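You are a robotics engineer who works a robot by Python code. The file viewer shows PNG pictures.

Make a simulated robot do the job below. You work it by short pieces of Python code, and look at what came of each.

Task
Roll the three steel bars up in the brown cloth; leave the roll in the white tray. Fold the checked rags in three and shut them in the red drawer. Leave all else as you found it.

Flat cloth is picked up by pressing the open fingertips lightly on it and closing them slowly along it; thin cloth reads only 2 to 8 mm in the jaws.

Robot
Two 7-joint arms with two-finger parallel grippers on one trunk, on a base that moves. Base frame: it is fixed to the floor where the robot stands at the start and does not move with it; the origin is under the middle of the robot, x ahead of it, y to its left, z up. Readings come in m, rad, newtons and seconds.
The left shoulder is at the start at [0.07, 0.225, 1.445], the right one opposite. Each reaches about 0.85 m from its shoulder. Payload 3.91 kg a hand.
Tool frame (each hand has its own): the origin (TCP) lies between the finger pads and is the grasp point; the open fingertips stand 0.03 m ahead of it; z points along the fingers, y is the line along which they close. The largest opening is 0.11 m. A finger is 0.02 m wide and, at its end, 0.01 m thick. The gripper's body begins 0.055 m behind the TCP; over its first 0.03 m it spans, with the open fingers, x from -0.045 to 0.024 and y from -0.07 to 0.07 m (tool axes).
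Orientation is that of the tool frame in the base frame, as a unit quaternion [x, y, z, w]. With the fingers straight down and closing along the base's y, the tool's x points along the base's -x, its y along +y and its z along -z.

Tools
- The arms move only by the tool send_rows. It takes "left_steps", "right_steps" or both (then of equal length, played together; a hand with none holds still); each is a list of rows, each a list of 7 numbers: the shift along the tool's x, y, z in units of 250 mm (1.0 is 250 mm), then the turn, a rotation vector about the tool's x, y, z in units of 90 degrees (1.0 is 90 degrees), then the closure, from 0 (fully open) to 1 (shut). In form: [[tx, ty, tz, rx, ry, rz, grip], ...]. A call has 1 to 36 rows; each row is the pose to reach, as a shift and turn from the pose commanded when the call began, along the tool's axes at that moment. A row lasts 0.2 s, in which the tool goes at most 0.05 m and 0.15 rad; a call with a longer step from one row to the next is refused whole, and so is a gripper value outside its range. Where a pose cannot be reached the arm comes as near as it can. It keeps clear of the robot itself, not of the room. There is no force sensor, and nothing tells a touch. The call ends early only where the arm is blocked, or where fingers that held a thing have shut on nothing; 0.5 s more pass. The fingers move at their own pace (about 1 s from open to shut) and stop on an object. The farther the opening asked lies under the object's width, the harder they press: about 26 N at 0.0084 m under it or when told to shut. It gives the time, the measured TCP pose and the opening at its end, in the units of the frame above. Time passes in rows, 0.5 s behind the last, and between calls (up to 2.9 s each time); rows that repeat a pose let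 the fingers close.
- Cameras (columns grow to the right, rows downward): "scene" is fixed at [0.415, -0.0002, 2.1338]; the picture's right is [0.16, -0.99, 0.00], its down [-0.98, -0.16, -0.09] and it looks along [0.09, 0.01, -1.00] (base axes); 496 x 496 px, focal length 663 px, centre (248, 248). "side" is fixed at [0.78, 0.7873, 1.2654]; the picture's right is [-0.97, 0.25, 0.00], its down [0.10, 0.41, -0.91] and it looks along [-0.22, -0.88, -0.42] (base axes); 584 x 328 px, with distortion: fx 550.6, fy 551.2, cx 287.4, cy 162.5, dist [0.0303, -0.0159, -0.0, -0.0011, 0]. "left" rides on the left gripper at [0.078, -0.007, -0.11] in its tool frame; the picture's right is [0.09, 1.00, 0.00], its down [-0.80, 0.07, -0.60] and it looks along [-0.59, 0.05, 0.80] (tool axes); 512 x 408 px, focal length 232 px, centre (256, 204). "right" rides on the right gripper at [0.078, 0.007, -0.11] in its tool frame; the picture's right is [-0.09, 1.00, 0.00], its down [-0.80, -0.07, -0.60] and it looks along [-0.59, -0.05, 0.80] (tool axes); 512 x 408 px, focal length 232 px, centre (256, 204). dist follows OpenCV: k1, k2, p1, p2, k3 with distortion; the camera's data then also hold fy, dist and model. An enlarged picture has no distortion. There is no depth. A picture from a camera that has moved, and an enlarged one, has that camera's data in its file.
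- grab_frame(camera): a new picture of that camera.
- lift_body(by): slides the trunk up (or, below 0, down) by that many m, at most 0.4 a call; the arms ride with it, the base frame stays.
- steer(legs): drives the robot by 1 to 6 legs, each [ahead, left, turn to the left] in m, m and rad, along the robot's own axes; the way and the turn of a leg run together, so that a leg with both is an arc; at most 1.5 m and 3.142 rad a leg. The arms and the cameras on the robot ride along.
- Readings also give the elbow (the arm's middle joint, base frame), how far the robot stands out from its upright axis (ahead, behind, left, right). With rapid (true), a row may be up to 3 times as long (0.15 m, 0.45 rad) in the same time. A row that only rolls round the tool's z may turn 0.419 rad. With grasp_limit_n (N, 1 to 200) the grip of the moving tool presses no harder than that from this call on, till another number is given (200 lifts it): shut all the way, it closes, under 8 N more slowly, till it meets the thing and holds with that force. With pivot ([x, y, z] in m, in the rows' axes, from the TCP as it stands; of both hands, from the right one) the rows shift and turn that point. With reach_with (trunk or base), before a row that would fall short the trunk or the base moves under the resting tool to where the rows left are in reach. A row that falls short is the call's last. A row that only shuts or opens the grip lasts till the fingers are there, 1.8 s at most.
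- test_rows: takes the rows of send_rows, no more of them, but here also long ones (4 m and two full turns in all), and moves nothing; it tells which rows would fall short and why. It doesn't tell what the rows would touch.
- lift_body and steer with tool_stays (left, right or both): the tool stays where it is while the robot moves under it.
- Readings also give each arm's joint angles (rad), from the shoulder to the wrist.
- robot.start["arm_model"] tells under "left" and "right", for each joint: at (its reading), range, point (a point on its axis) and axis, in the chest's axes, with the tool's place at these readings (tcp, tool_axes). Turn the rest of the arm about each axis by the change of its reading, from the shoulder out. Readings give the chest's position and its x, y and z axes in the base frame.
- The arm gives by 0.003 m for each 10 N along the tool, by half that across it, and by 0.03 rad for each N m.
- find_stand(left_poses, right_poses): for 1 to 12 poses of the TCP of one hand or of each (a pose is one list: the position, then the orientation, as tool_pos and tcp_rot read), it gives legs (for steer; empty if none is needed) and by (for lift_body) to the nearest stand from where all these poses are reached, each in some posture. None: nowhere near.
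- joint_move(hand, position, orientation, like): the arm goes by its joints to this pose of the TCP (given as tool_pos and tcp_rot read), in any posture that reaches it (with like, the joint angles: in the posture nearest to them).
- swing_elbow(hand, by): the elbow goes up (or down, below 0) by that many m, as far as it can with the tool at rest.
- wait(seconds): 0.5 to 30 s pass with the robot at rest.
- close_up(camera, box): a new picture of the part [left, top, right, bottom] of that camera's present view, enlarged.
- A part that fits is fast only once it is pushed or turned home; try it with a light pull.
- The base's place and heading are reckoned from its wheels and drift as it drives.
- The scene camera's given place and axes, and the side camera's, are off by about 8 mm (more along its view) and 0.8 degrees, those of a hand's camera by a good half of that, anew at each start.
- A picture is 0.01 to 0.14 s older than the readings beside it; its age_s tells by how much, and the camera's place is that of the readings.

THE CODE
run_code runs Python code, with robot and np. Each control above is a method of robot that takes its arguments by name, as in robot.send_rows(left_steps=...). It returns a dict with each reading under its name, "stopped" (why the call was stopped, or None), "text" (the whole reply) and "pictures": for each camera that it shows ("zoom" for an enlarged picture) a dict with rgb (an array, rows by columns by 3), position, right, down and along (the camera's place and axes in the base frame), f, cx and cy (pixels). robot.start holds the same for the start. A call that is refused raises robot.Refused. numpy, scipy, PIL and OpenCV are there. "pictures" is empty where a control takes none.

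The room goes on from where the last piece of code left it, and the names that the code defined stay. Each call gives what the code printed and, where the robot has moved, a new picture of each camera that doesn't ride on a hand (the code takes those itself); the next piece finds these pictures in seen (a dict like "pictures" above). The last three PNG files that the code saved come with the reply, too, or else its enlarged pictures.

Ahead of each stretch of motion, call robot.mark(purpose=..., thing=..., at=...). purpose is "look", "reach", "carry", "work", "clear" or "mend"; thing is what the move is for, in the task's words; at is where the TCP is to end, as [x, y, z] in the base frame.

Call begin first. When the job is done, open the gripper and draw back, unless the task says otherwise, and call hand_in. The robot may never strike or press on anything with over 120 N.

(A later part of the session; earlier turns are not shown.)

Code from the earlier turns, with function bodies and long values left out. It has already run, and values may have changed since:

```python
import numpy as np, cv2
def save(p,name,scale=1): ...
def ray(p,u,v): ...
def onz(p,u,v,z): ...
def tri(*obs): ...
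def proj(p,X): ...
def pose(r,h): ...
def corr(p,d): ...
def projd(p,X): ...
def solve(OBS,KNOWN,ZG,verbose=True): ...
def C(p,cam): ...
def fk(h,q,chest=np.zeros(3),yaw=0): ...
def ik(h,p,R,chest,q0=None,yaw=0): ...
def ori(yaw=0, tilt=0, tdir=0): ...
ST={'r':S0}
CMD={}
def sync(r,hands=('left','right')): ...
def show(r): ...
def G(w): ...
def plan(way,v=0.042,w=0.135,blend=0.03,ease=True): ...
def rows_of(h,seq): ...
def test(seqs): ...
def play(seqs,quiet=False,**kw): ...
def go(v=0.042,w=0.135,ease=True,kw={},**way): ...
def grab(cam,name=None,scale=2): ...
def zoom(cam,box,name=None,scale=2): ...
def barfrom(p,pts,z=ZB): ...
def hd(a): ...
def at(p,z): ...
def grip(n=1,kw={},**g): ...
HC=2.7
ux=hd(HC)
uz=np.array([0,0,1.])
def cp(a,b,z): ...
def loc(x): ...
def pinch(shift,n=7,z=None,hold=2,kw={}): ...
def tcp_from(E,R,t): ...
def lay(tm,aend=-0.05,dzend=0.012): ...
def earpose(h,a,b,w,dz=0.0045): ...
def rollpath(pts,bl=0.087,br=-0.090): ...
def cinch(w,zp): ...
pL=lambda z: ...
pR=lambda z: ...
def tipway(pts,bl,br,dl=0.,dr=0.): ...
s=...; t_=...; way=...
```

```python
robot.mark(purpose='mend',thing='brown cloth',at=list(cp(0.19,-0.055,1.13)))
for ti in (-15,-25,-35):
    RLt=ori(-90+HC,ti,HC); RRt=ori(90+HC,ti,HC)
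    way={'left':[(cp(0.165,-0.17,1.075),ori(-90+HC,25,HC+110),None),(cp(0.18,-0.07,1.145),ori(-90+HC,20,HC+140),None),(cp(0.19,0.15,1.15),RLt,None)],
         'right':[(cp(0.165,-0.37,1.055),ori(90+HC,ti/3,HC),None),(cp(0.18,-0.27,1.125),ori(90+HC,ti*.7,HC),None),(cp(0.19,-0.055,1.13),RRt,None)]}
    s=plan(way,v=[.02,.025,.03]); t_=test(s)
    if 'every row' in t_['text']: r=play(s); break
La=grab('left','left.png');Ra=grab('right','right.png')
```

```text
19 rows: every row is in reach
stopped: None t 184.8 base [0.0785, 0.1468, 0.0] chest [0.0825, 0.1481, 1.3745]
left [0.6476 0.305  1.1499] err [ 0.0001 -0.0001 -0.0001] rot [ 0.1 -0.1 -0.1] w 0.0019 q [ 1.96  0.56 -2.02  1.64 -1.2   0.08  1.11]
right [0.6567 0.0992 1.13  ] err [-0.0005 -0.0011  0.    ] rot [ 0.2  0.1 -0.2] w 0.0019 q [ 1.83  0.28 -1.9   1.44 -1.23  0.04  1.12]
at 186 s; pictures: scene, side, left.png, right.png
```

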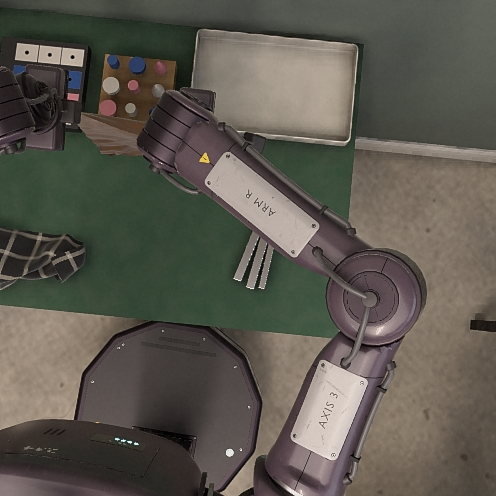

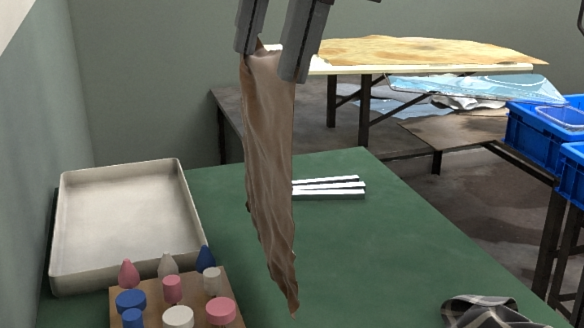

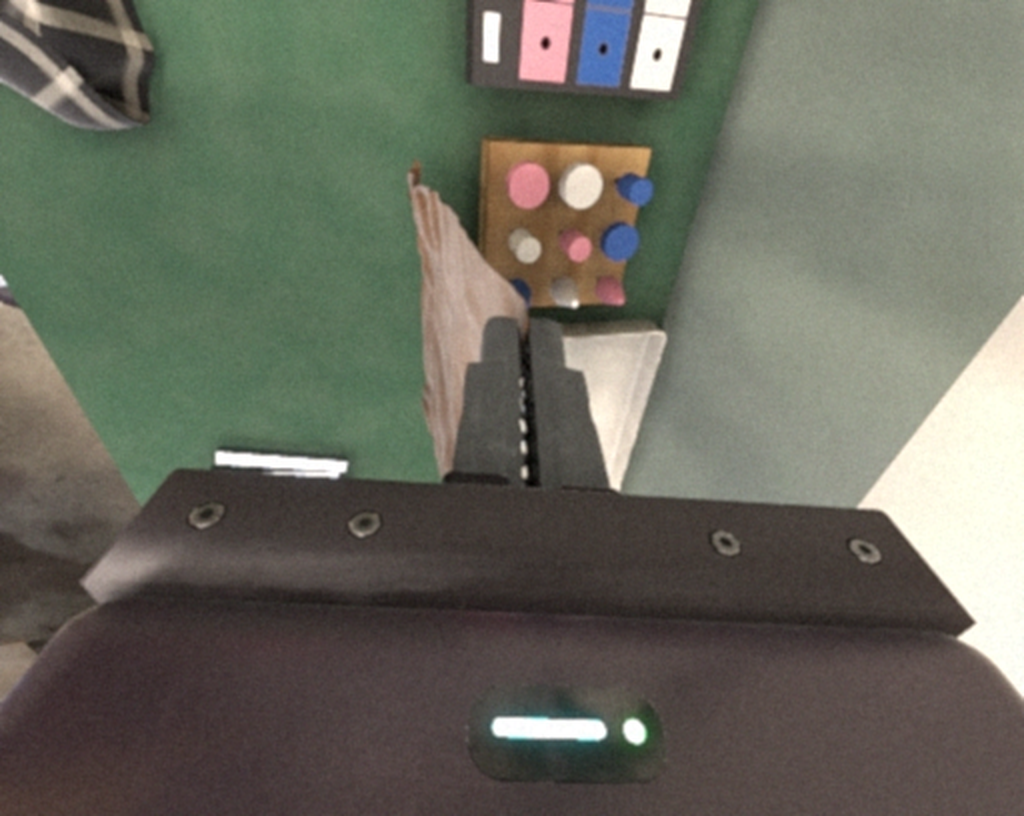

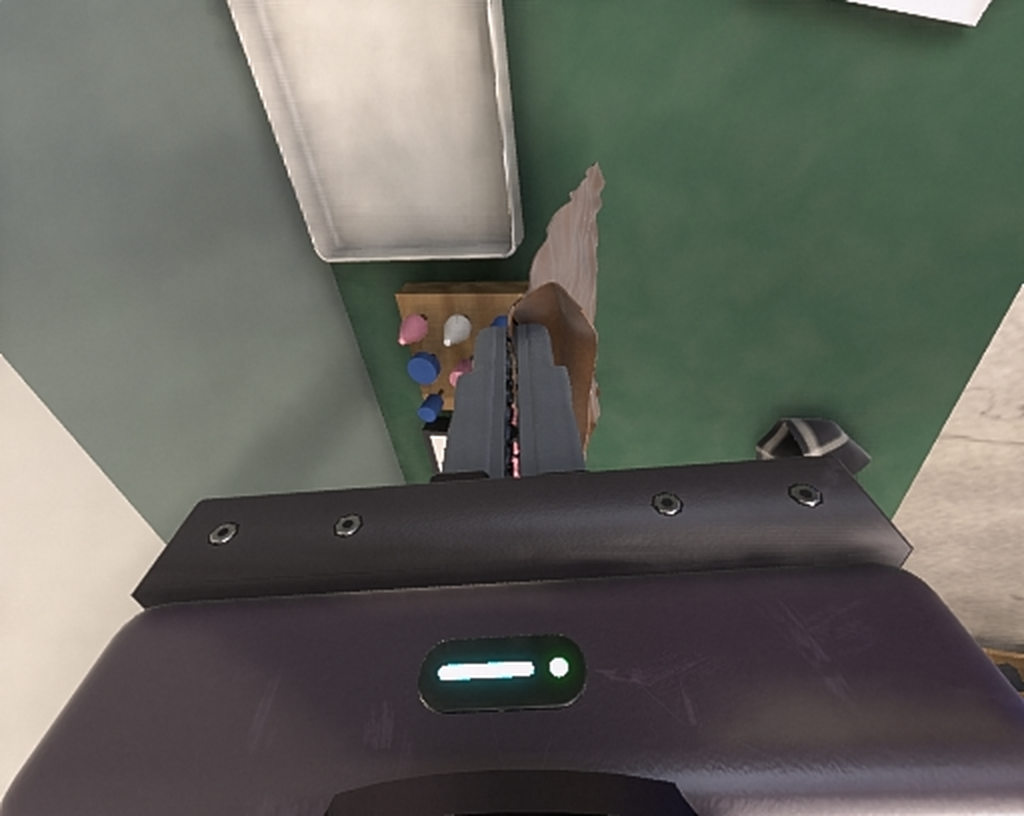

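```python
sdp=grab('side'); z5=zoom('side',[180,20,400,328],'b.png',3)
bl_=tri((La,417/2,165/2),(sdp,293,318)); print(bl_,loc(bl_[0]))
for z in (0.83,0.84,0.85): X=onz(Ra,597/2,165/2,z); print(loc(X),projd(sdp,X))
for h in ('left','right'): p,R=pose(ST['r'],h); print(loc(p+R.apply([0,0,.03])))
```

```text
(array([0.651 , 0.3084, 0.8469]), [0.0015, 0.0015]) [0.1936 0.1532 0.8469]
[ 0.1993 -0.0649  0.83  ] [245.9191 232.9827]
[ 0.1982 -0.0667  0.84  ] [246.1679 226.4177]
[ 0.1971 -0.0684  0.85  ] [246.4176 219.8163]
[0.1979 0.15   1.1209]
[ 0.1972 -0.056   1.101 ]
at 186 s; pictures: b.png
```

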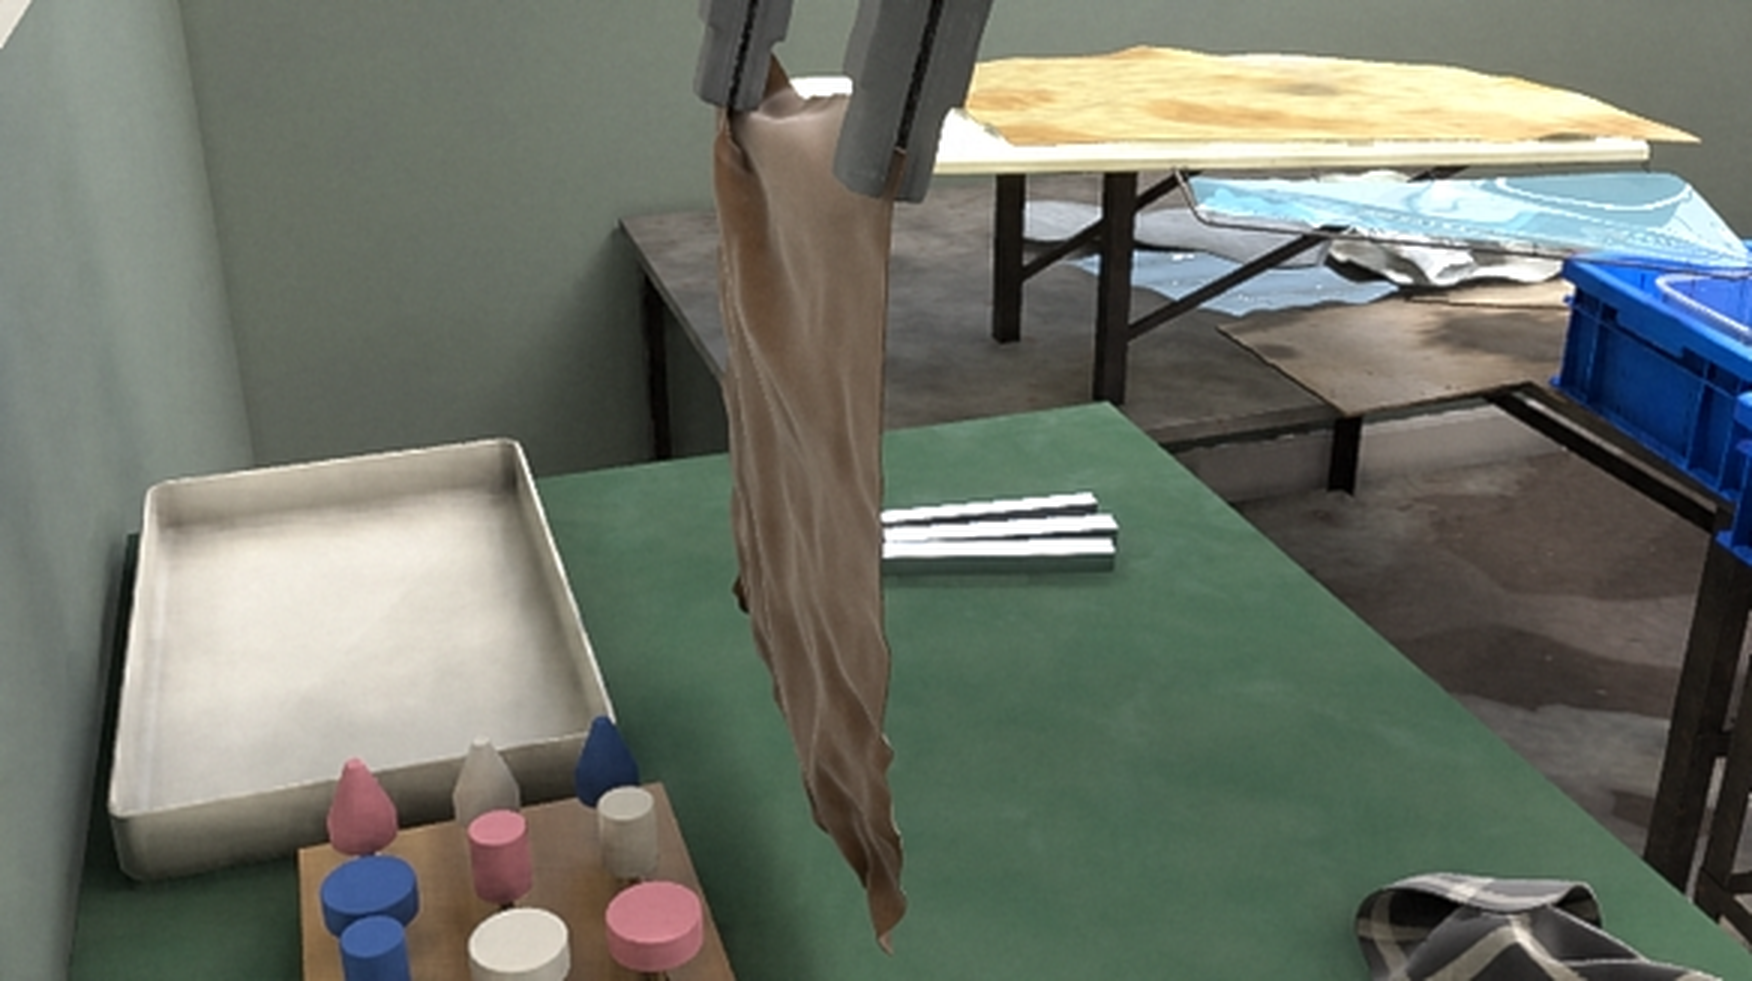

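```python
way={'left':[],'right':[]}
for d_,h_,ti in [(0.003,0.975,-15),(0.08,0.93,-15),(0.42,0.66,-15),(0.78,0.31,-20),(0.97,0.11,-28),(1.035,0.03,-32)]:
    for h,b,yw,L in (('left',0.153,-90,0.275),('right',-0.056,90,0.251)):
        R=ori(yw+HC,ti,HC); way[h].append((tcp_from(cp(0.214-d_*L,b,0.821+max(h_*L,0.009)),R,[0,0,0.03]),R,None))
s=plan(way,v=[.02,.02,.03,.03,.025,.015]); t_=test(s)
if 'every row' in t_['text']:
    robot.mark(purpose='mend',thing='brown cloth',at=list(s['right'][-1][0])); r=play(s)
zz=zoom('scene',[70,130,290,330],'a.png');z5=zoom('side',[230,170,560,328],'b.png')
```

```text
19 rows: every row is in reach
stopped: None t 190.1 base [0.0785, 0.1468, 0.0] chest [0.0801, 0.1483, 1.374]
left [0.3716 0.295  0.855 ] err [ 0.0004 -0.0001 -0.0004] rot [-0.1 -0.4 -0. ] w 0.0019 q [ 1.25  0.49 -2.57  2.02 -0.15 -1.22  1.01]
right [0.4046 0.0863 0.8558] err [-0.0012 -0.0012  0.0004] rot [ 0.1 -0.  -0.1] w 0.0019 q [ 1.22  0.25 -2.35  1.86 -0.69 -1.11  1.4 ]
at 190 s; pictures: scene, side, a.png, b.png
```

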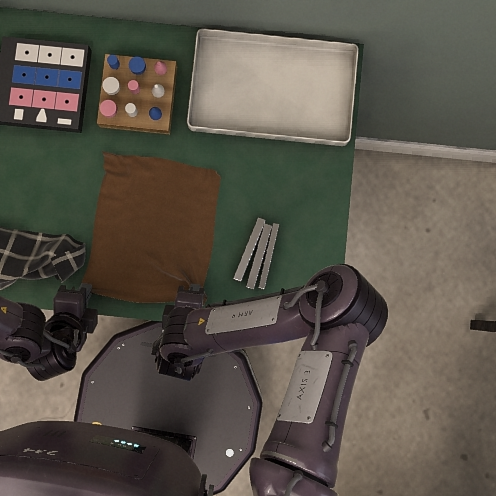

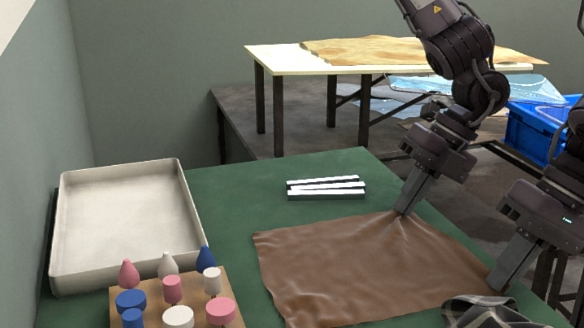

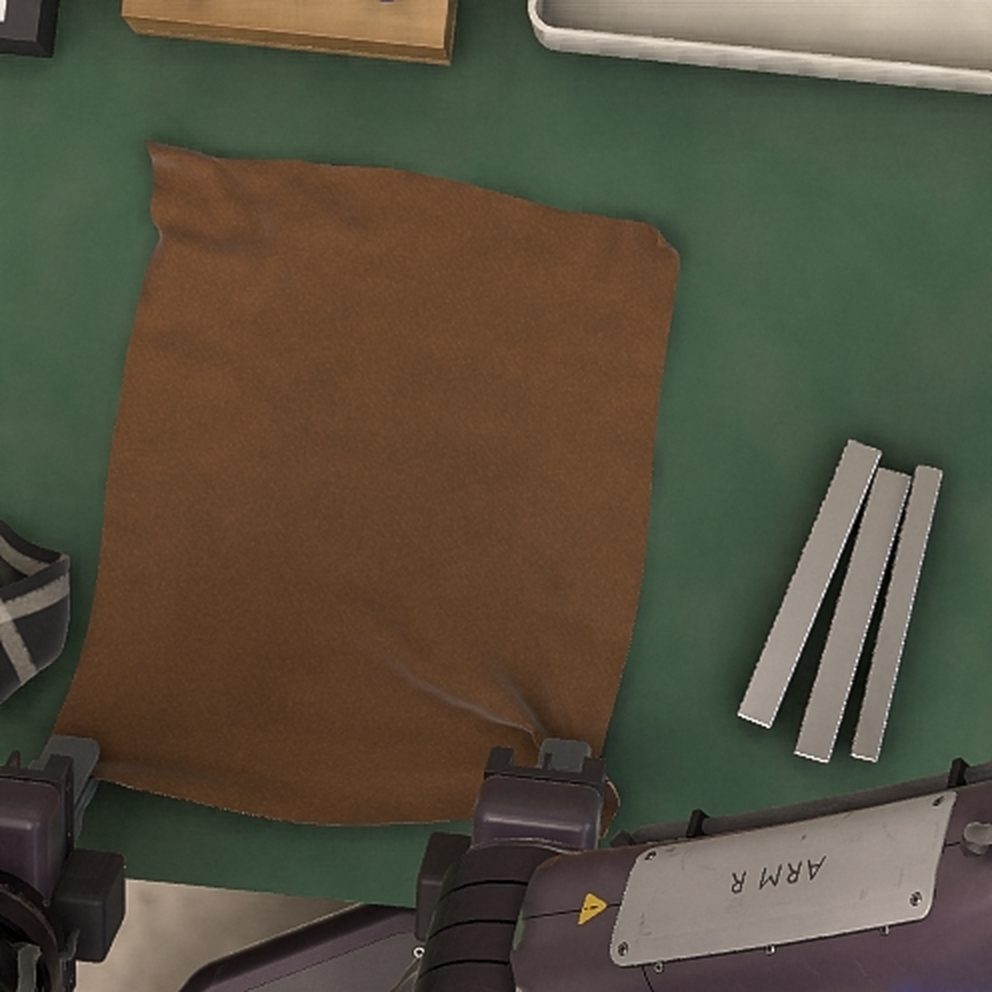

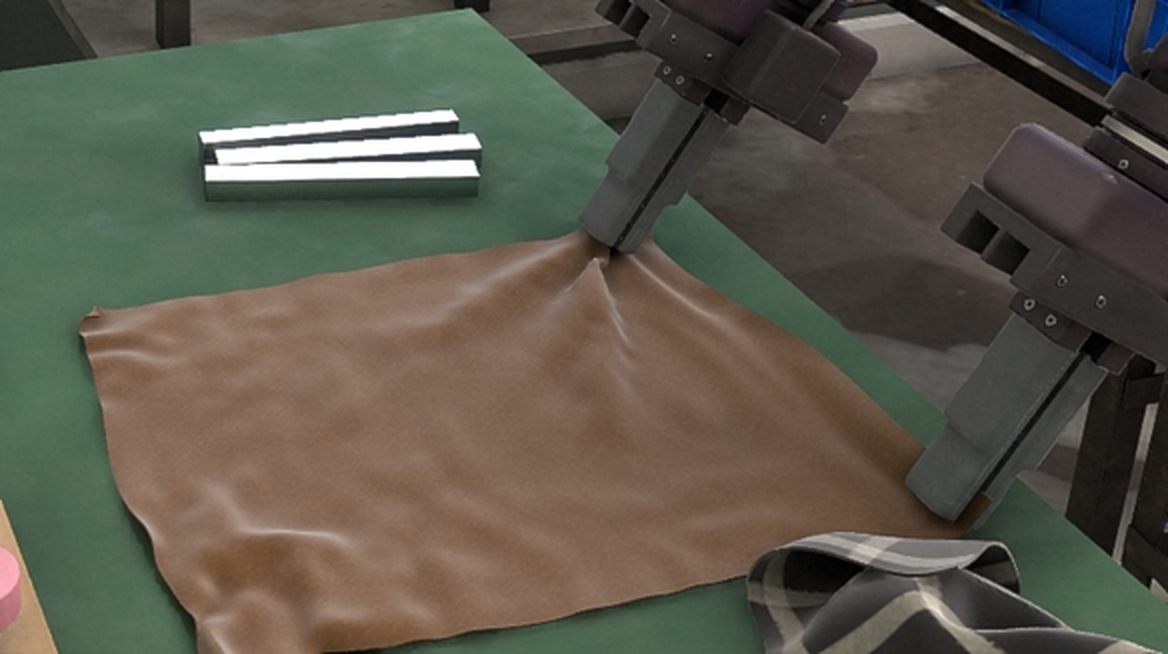

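```python
def bar4(p,pts,z):
    X=np.array([onz(p,u/2,v/2,z) for u,v in pts]); c=X.mean(0); dv=(X[0]+X[1]-X[2]-X[3])/2
    return c,np.degrees(np.arctan2(dv[1],dv[0])),np.linalg.norm(dv),np.linalg.norm(X[0]-X[1]+X[3]-X[2])/2
bL=bar4(zz,[(850,440),(881,451),(770,727),(738,715)],0.8305); bM=bar4(zz,[(881,468),(911,476),(828,762),(795,753)],0.8305); bR=bar4(zz,[(917,465),(941,469),(878,761),(851,756)],0.8355)
print(bL,bM,bR,sep='\n')
robot.mark(purpose='reach',thing='steel bar',at=list(at(bR[0],0.885)))
pre={}; way={}
for h in ('left','right'):
    p0,R0_=CMD[h]; up=ux*np.cos(np.radians(32))+uz*np.sin(np.radians(32))
    pre[h]=[(p0+uz*0.003,R0_,G(0.016)),(p0+uz*0.005,R0_,G(0.018)),(p0+uz*0.005,R0_,G(0.018))]
r=play(pre,quiet=True); print(r['left_gripper_width'],r['right_gripper_width'])
p0,R0_=CMD['right']; p1,R1_=CMD['left']
way={'right':[(p0-R0_.apply([0,0,0.022])-ux*0.008,None,None),(p0+uz*0.045-ux*0.015,ori(80,-22,HC),G(0.022)),(at(bR[0],0.888),ori(bR[1]),G(0.024))],
     'left':[(p1-R1_.apply([0,0,0.022])-ux*0.008,None,None),(p1+uz*0.045-ux*0.015,ori(-90+HC,-22,HC),G(0.02)),(cp(-0.075,0.21,0.92),ori(-90+HC,0,HC),None)]}
s=plan(way,v=[.014,.025,.04],w=0.14); t_=test(s)
if 'every row' in t_['text']: r=play(s)
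Ra=grab('right','right.png');zc=zoom('scene',[70,130,290,330],'a.png')
```

```text
(array([ 0.512 , -0.0049,  0.8305]), np.float64(-12.654491146122597), np.float64(0.12893714699676484), np.float64(0.014507213024709344))
(array([ 0.5016, -0.0259,  0.8305]), np.float64(-7.198418229821242), np.float64(0.12903939152509636), np.float64(0.014101107262965816))
(array([ 0.5052, -0.0439,  0.8355]), np.float64(-3.2597313909555723), np.float64(0.12894623656957088), np.float64(0.011150501413852622))
0.0179 0.0179
17 rows: every row is in reach
stopped: None t 194.6 base [0.0785, 0.1468, 0.0] chest [0.0804, 0.1481, 1.3752]
left [0.3799 0.3526 0.9193] err [-0.0001  0.0001 -0.0007] rot [ 0.  -0.3  0.2] w 0.0179 q [ 1.12  0.99 -1.81  2.09 -1.12 -0.52  1.06]
right [ 0.504  -0.0449  0.8877] err [-0.0012 -0.001  -0.0003] rot [-0.1 -0.1  0.1] w 0.024 q [ 1.02  0.74 -1.56  1.59 -1.19 -0.41  2.39]
at 195 s; pictures: scene, side, right.png, a.png
```

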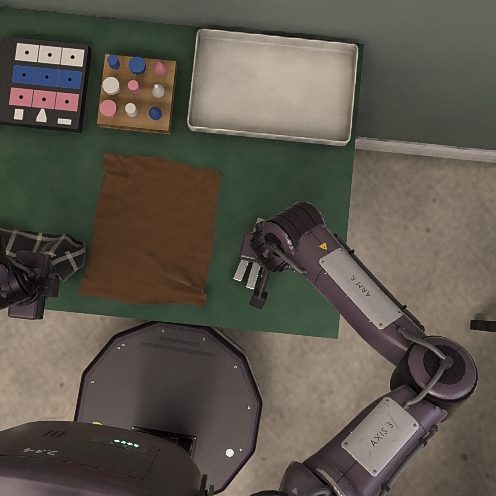

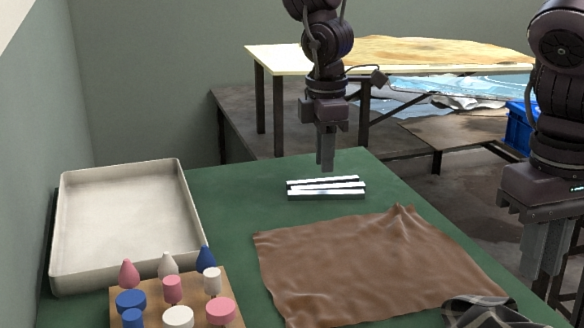

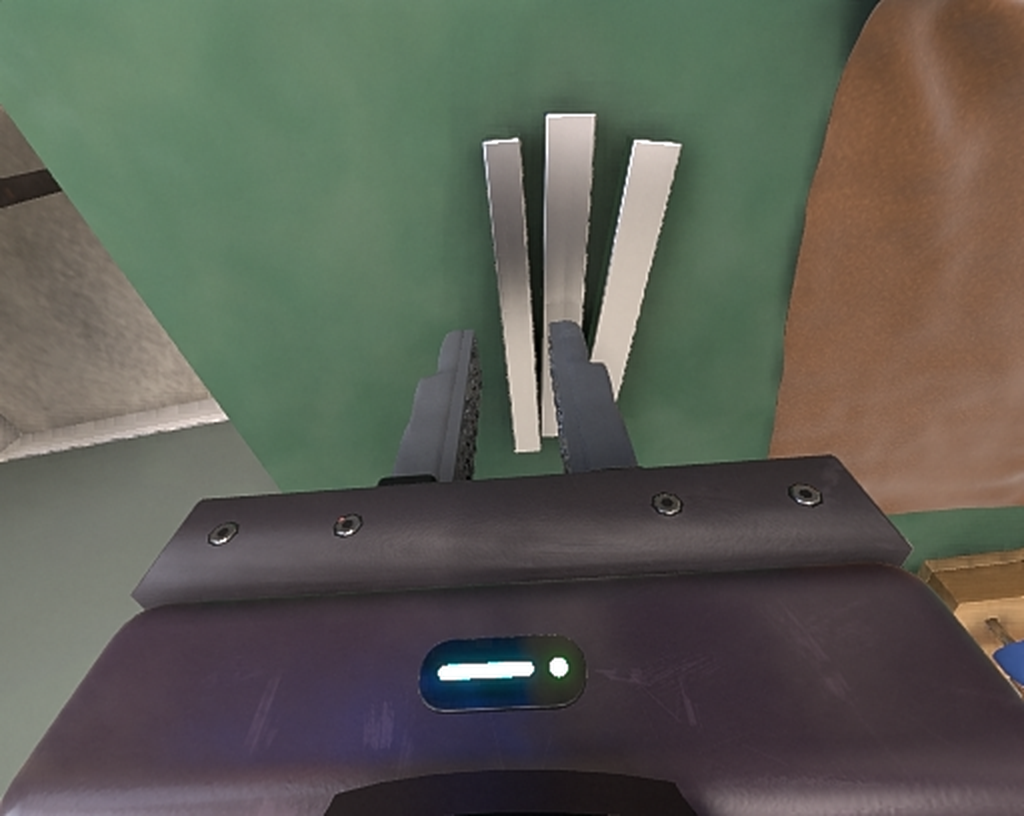

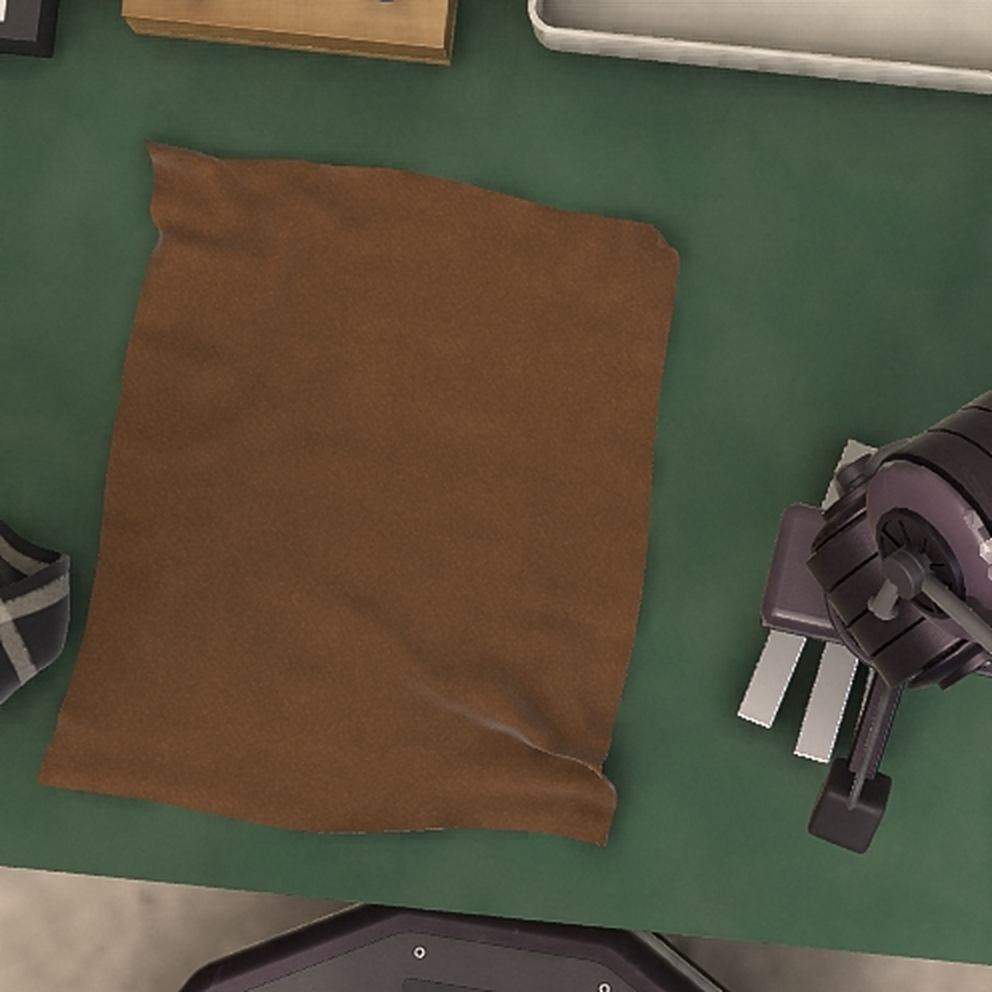

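```python
sc=grab('scene','scene.png'); sd=grab('side','side.png'); Ra=grab('right','right.png')
print(bL,bM,bR)
```

```text
(array([ 0.512 , -0.0049,  0.8305]), np.float64(-12.654491146122597), np.float64(0.12893714699676484), np.float64(0.014507213024709344)) (array([ 0.5016, -0.0259,  0.8305]), np.float64(-7.198418229821242), np.float64(0.12903939152509636), np.float64(0.014101107262965816)) (array([ 0.5052, -0.0439,  0.8355]), np.float64(-3.2597313909555723), np.float64(0.12894623656957088), np.float64(0.011150501413852622))
at 195 s; pictures: scene.png, side.png, right.png
```

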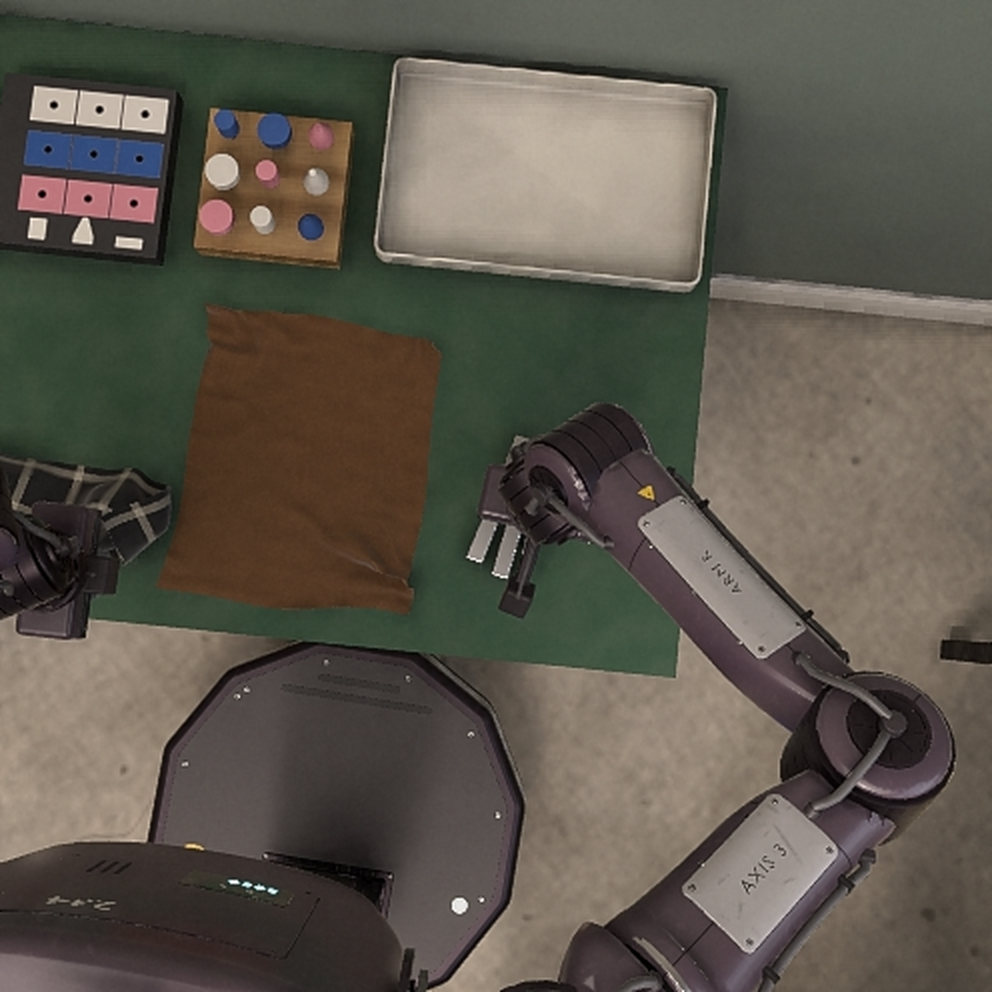

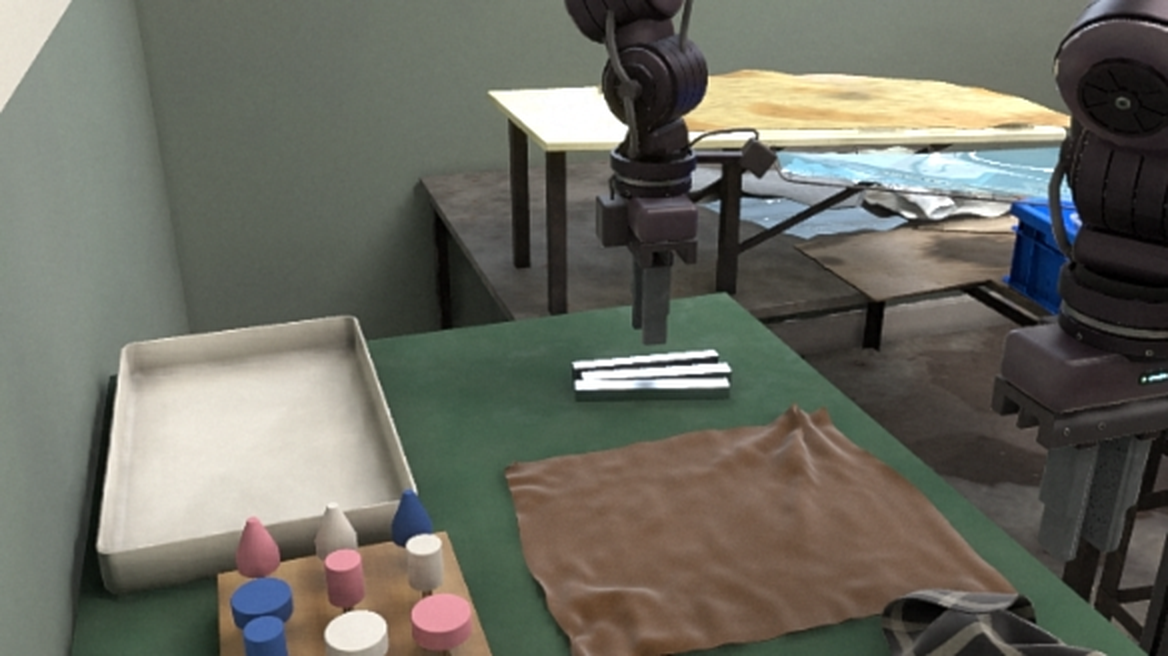

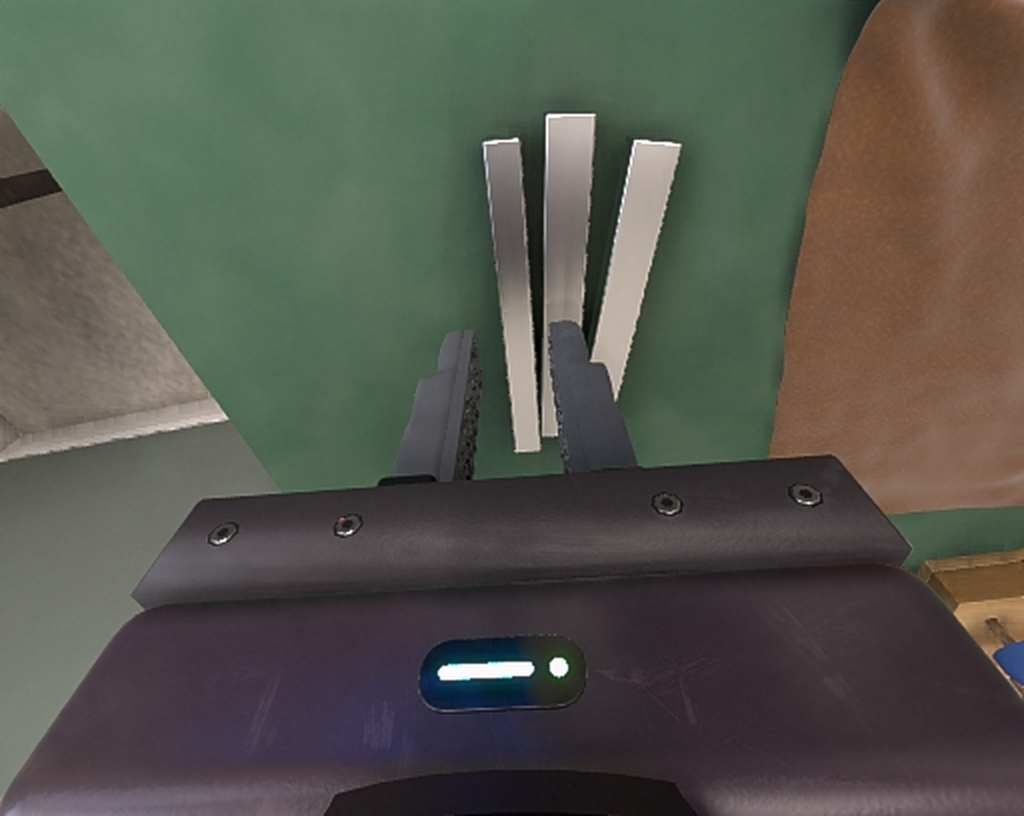

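```python
hR=bR[1]; cR=bR[0]
R0=ori(hR)
robot.mark(purpose='reach',thing='steel bar',at=[float(cR[0]),float(cR[1]),0.8613])
go(v=0.025,right=[(at(cR,0.8613),R0,G(0.020))])
r=play({'right':[(CMD['right'][0],R0,1.0)]*2})
Rb=grab('right','right.png')
```

```text
stopped: None t 195.6 base [0.0785, 0.1468, 0.0] chest [0.0803, 0.148, 1.3753]
left [0.3799 0.3526 0.9193] err [-0.0001  0.0001 -0.0007] rot [ 0.  -0.3  0.3] w 0.0179 q [ 1.12  0.99 -1.81  2.09 -1.12 -0.52  1.06]
right [ 0.5042 -0.0449  0.8616] err [-0.001  -0.001   0.0003] rot [ 0.   0.  -0.1] w 0.0209 q [ 0.98  0.72 -1.57  1.52 -1.13 -0.42  2.34]
stopped: None t 196.5 base [0.0785, 0.1468, 0.0] chest [0.0802, 0.1482, 1.3752]
left [0.3799 0.3527 0.9192] err [-0.0001  0.0002 -0.0008] rot [ 0.  -0.3  0.3] w 0.0179 q [ 1.12  0.99 -1.81  2.09 -1.12 -0.52  1.06]
right [ 0.5042 -0.0445  0.8615] err [-0.001  -0.0006  0.0002] rot [-0.1  0.1 -0.2] w 0.0116 q [ 0.98  0.71 -1.57  1.52 -1.13 -0.42  2.34]
at 197 s; pictures: scene, side, right.png
```

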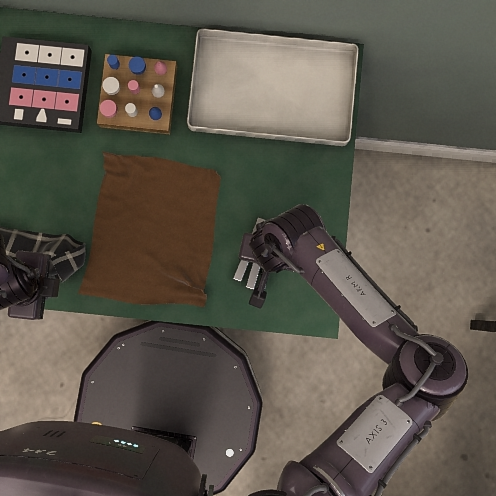

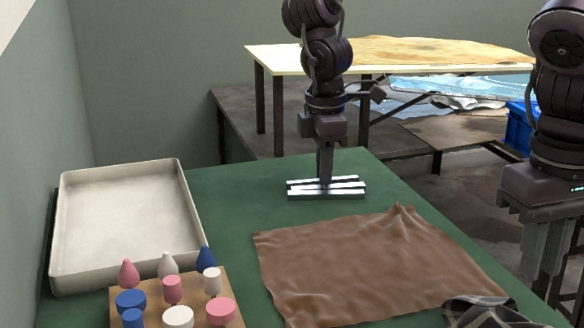

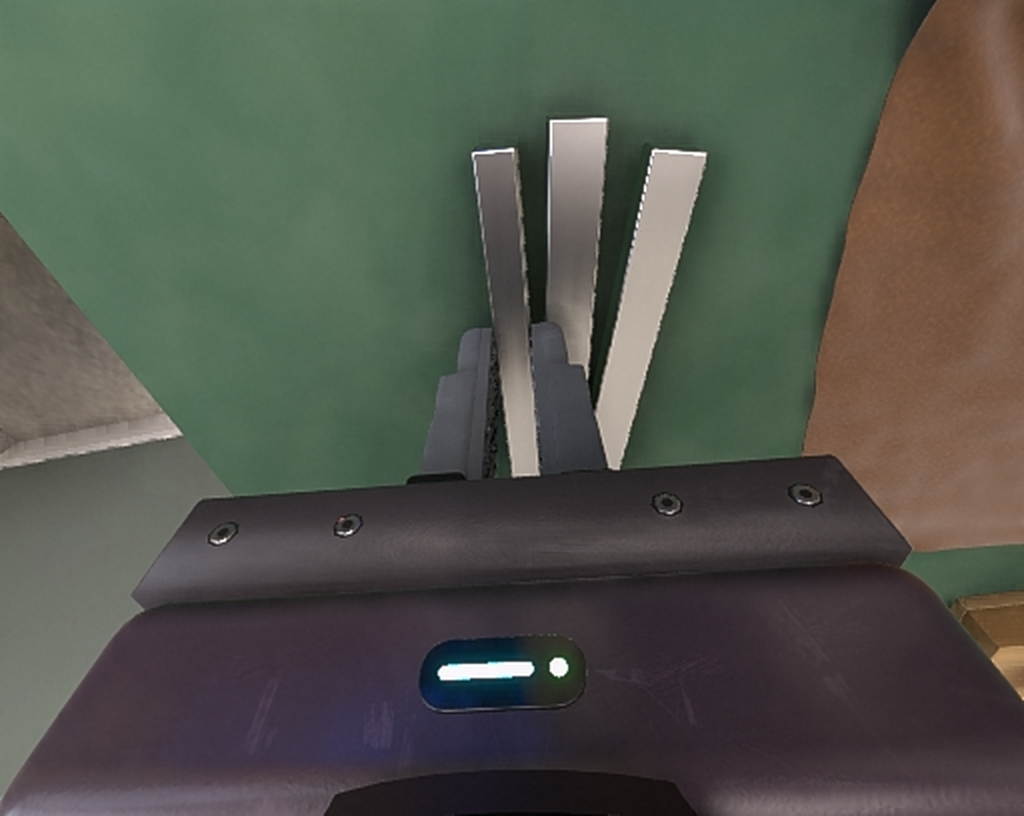

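```python
Rt=ori(-5,48,-95)
p0=CMD['right'][0].copy(); pt=np.array([0.500,-0.095,0.8537])
way={'right':[(p0+[0,-0.006,0.010],None,None),(pt+[0,0.004,0.008],Rt,None),(pt,Rt,None)]}
sq=plan(way,v=[0.02,0.03,0.012],w=0.12)
t=test(sq)
if 'every row' in t['text']:
    robot.mark(purpose='carry',thing='steel bar',at=pt.tolist())
    r=play(sq)
    Rb=grab('right','right.png'); zoom('side',[250,140,410,230],'zs.png')
```

```text
11 rows: every row is in reach
stopped: None t 199.2 base [0.0785, 0.1468, 0.0] chest [0.0803, 0.147, 1.3753]
left [0.3801 0.3519 0.9193] err [ 0.0001 -0.0006 -0.0007] rot [ 0.1 -0.2  0.3] w 0.0179 q [ 1.12  0.99 -1.81  2.09 -1.12 -0.52  1.06]
right [ 0.4988 -0.096   0.8526] err [-0.0012 -0.001  -0.0011] rot [-0.2  0.1 -0.3] w 0.0116 q [ 0.71  1.   -1.45  1.3  -0.61  0.56  1.88]
at 199 s; pictures: scene, side, right.png, zs.png
```

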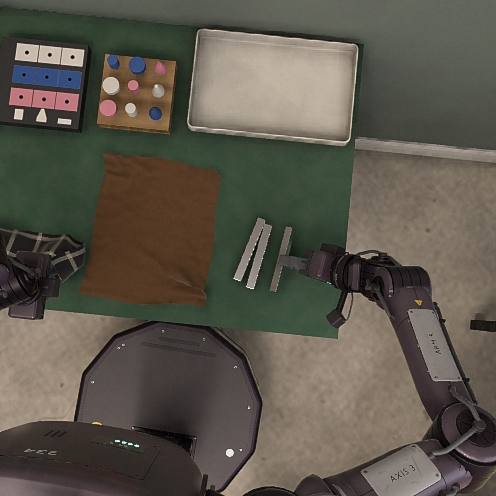

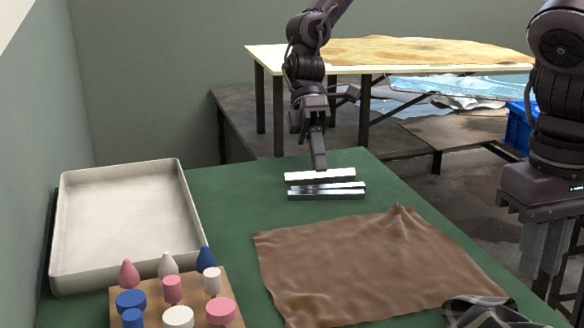

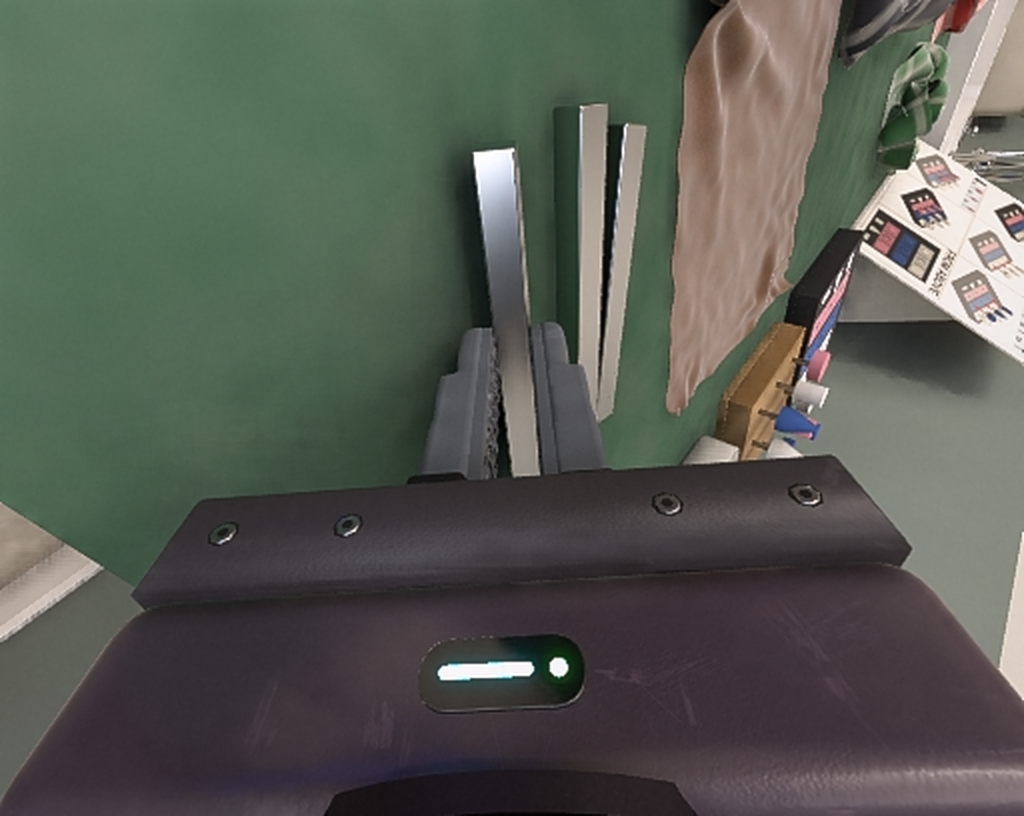

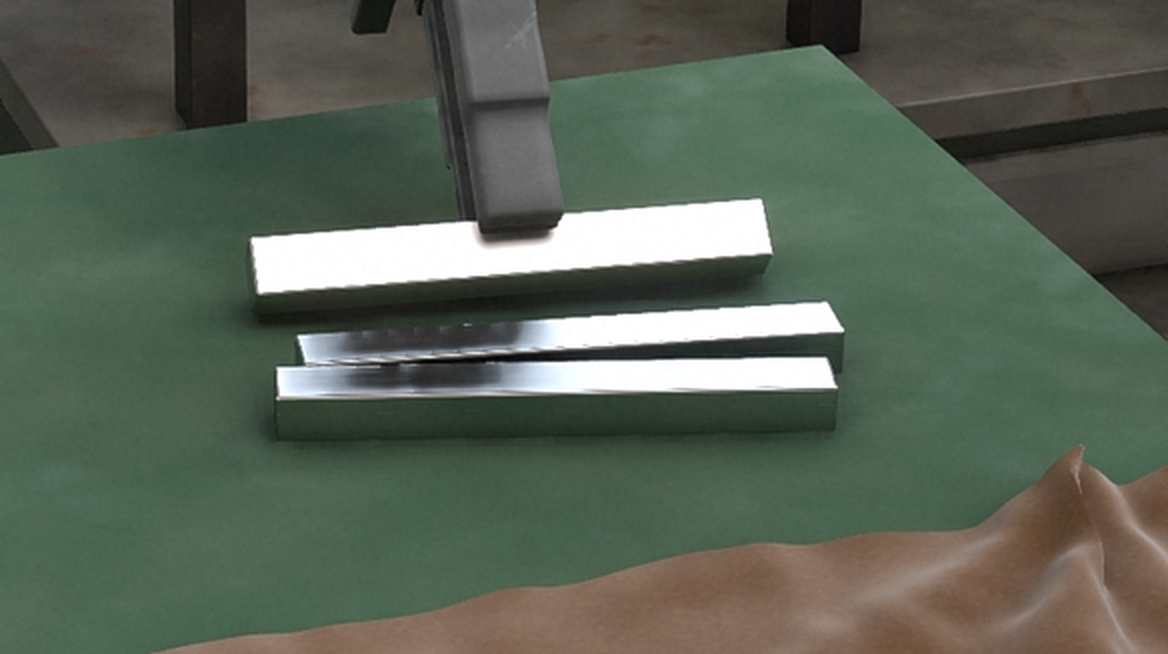

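```python
p0,Rt=CMD['right']; ty=Rt.apply([0,1,0])
robot.mark(purpose='clear',thing='steel bar',at=(p0+[0,-0.012,0.008]).tolist())
p1=p0+ty*0.003
r=play({'right':[(p1,Rt,G(0.018)),(p1,Rt,G(0.018)),(p1+[0,-0.004,0.001],Rt,G(0.019)),(p1+[0,-0.010,0.004],Rt,G(0.019))]},quiet=True)
hL=bL[1]; dL=hd(hL)
pa=at(bL[0]-dL*0.054,0.885)
robot.mark(purpose='reach',thing='steel bar',at=pa.tolist())
r=go(v=0.035,right=[(p1+[0,-0.012,0.025],None,None),(pa+[0,-0.02,0.008],ori(hL),None),(pa,None,G(0.019))])
Rb=grab('right','right.png')
```

```text
stopped: None t 203.6 base [0.0785, 0.1468, 0.0] chest [0.0803, 0.1481, 1.375]
left [0.3799 0.3526 0.9193] err [-0.0001  0.0001 -0.0007] rot [ 0.  -0.3  0.3] w 0.0179 q [ 1.12  0.99 -1.81  2.09 -1.13 -0.52  1.06]
right [0.4581 0.0067 0.8854] err [-0.0012 -0.0002  0.0004] rot [-0.1 -0.2  0. ] w 0.0177 q [ 0.92  0.68 -1.52  1.7  -1.25 -0.54  2.71]
at 204 s; pictures: scene, side, right.png
```

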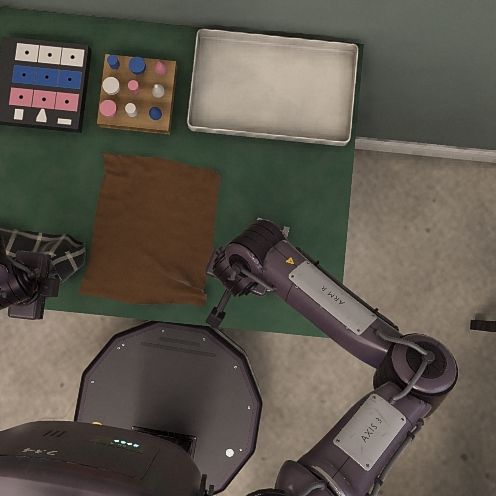

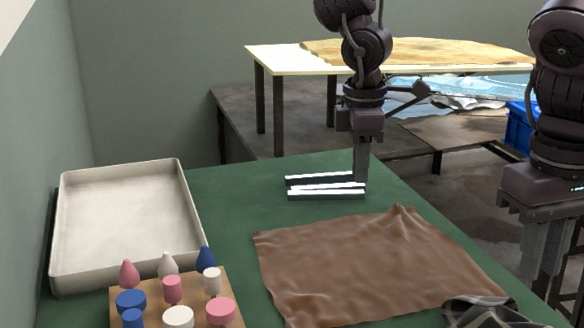

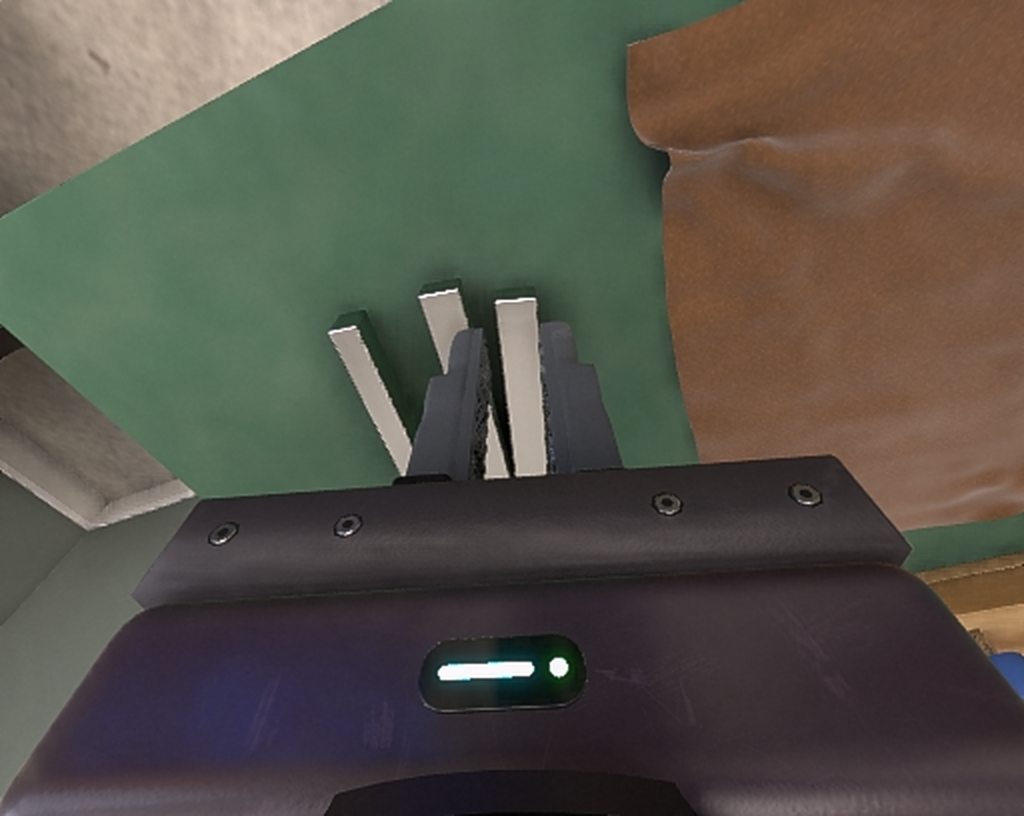

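```python
z1=zoom('right',[140,120,300,250],'z1.png'); z2=zoom('side',[270,150,390,220],'z2.png')
```

```text
at 204 s; pictures: z1.png, z2.png
```

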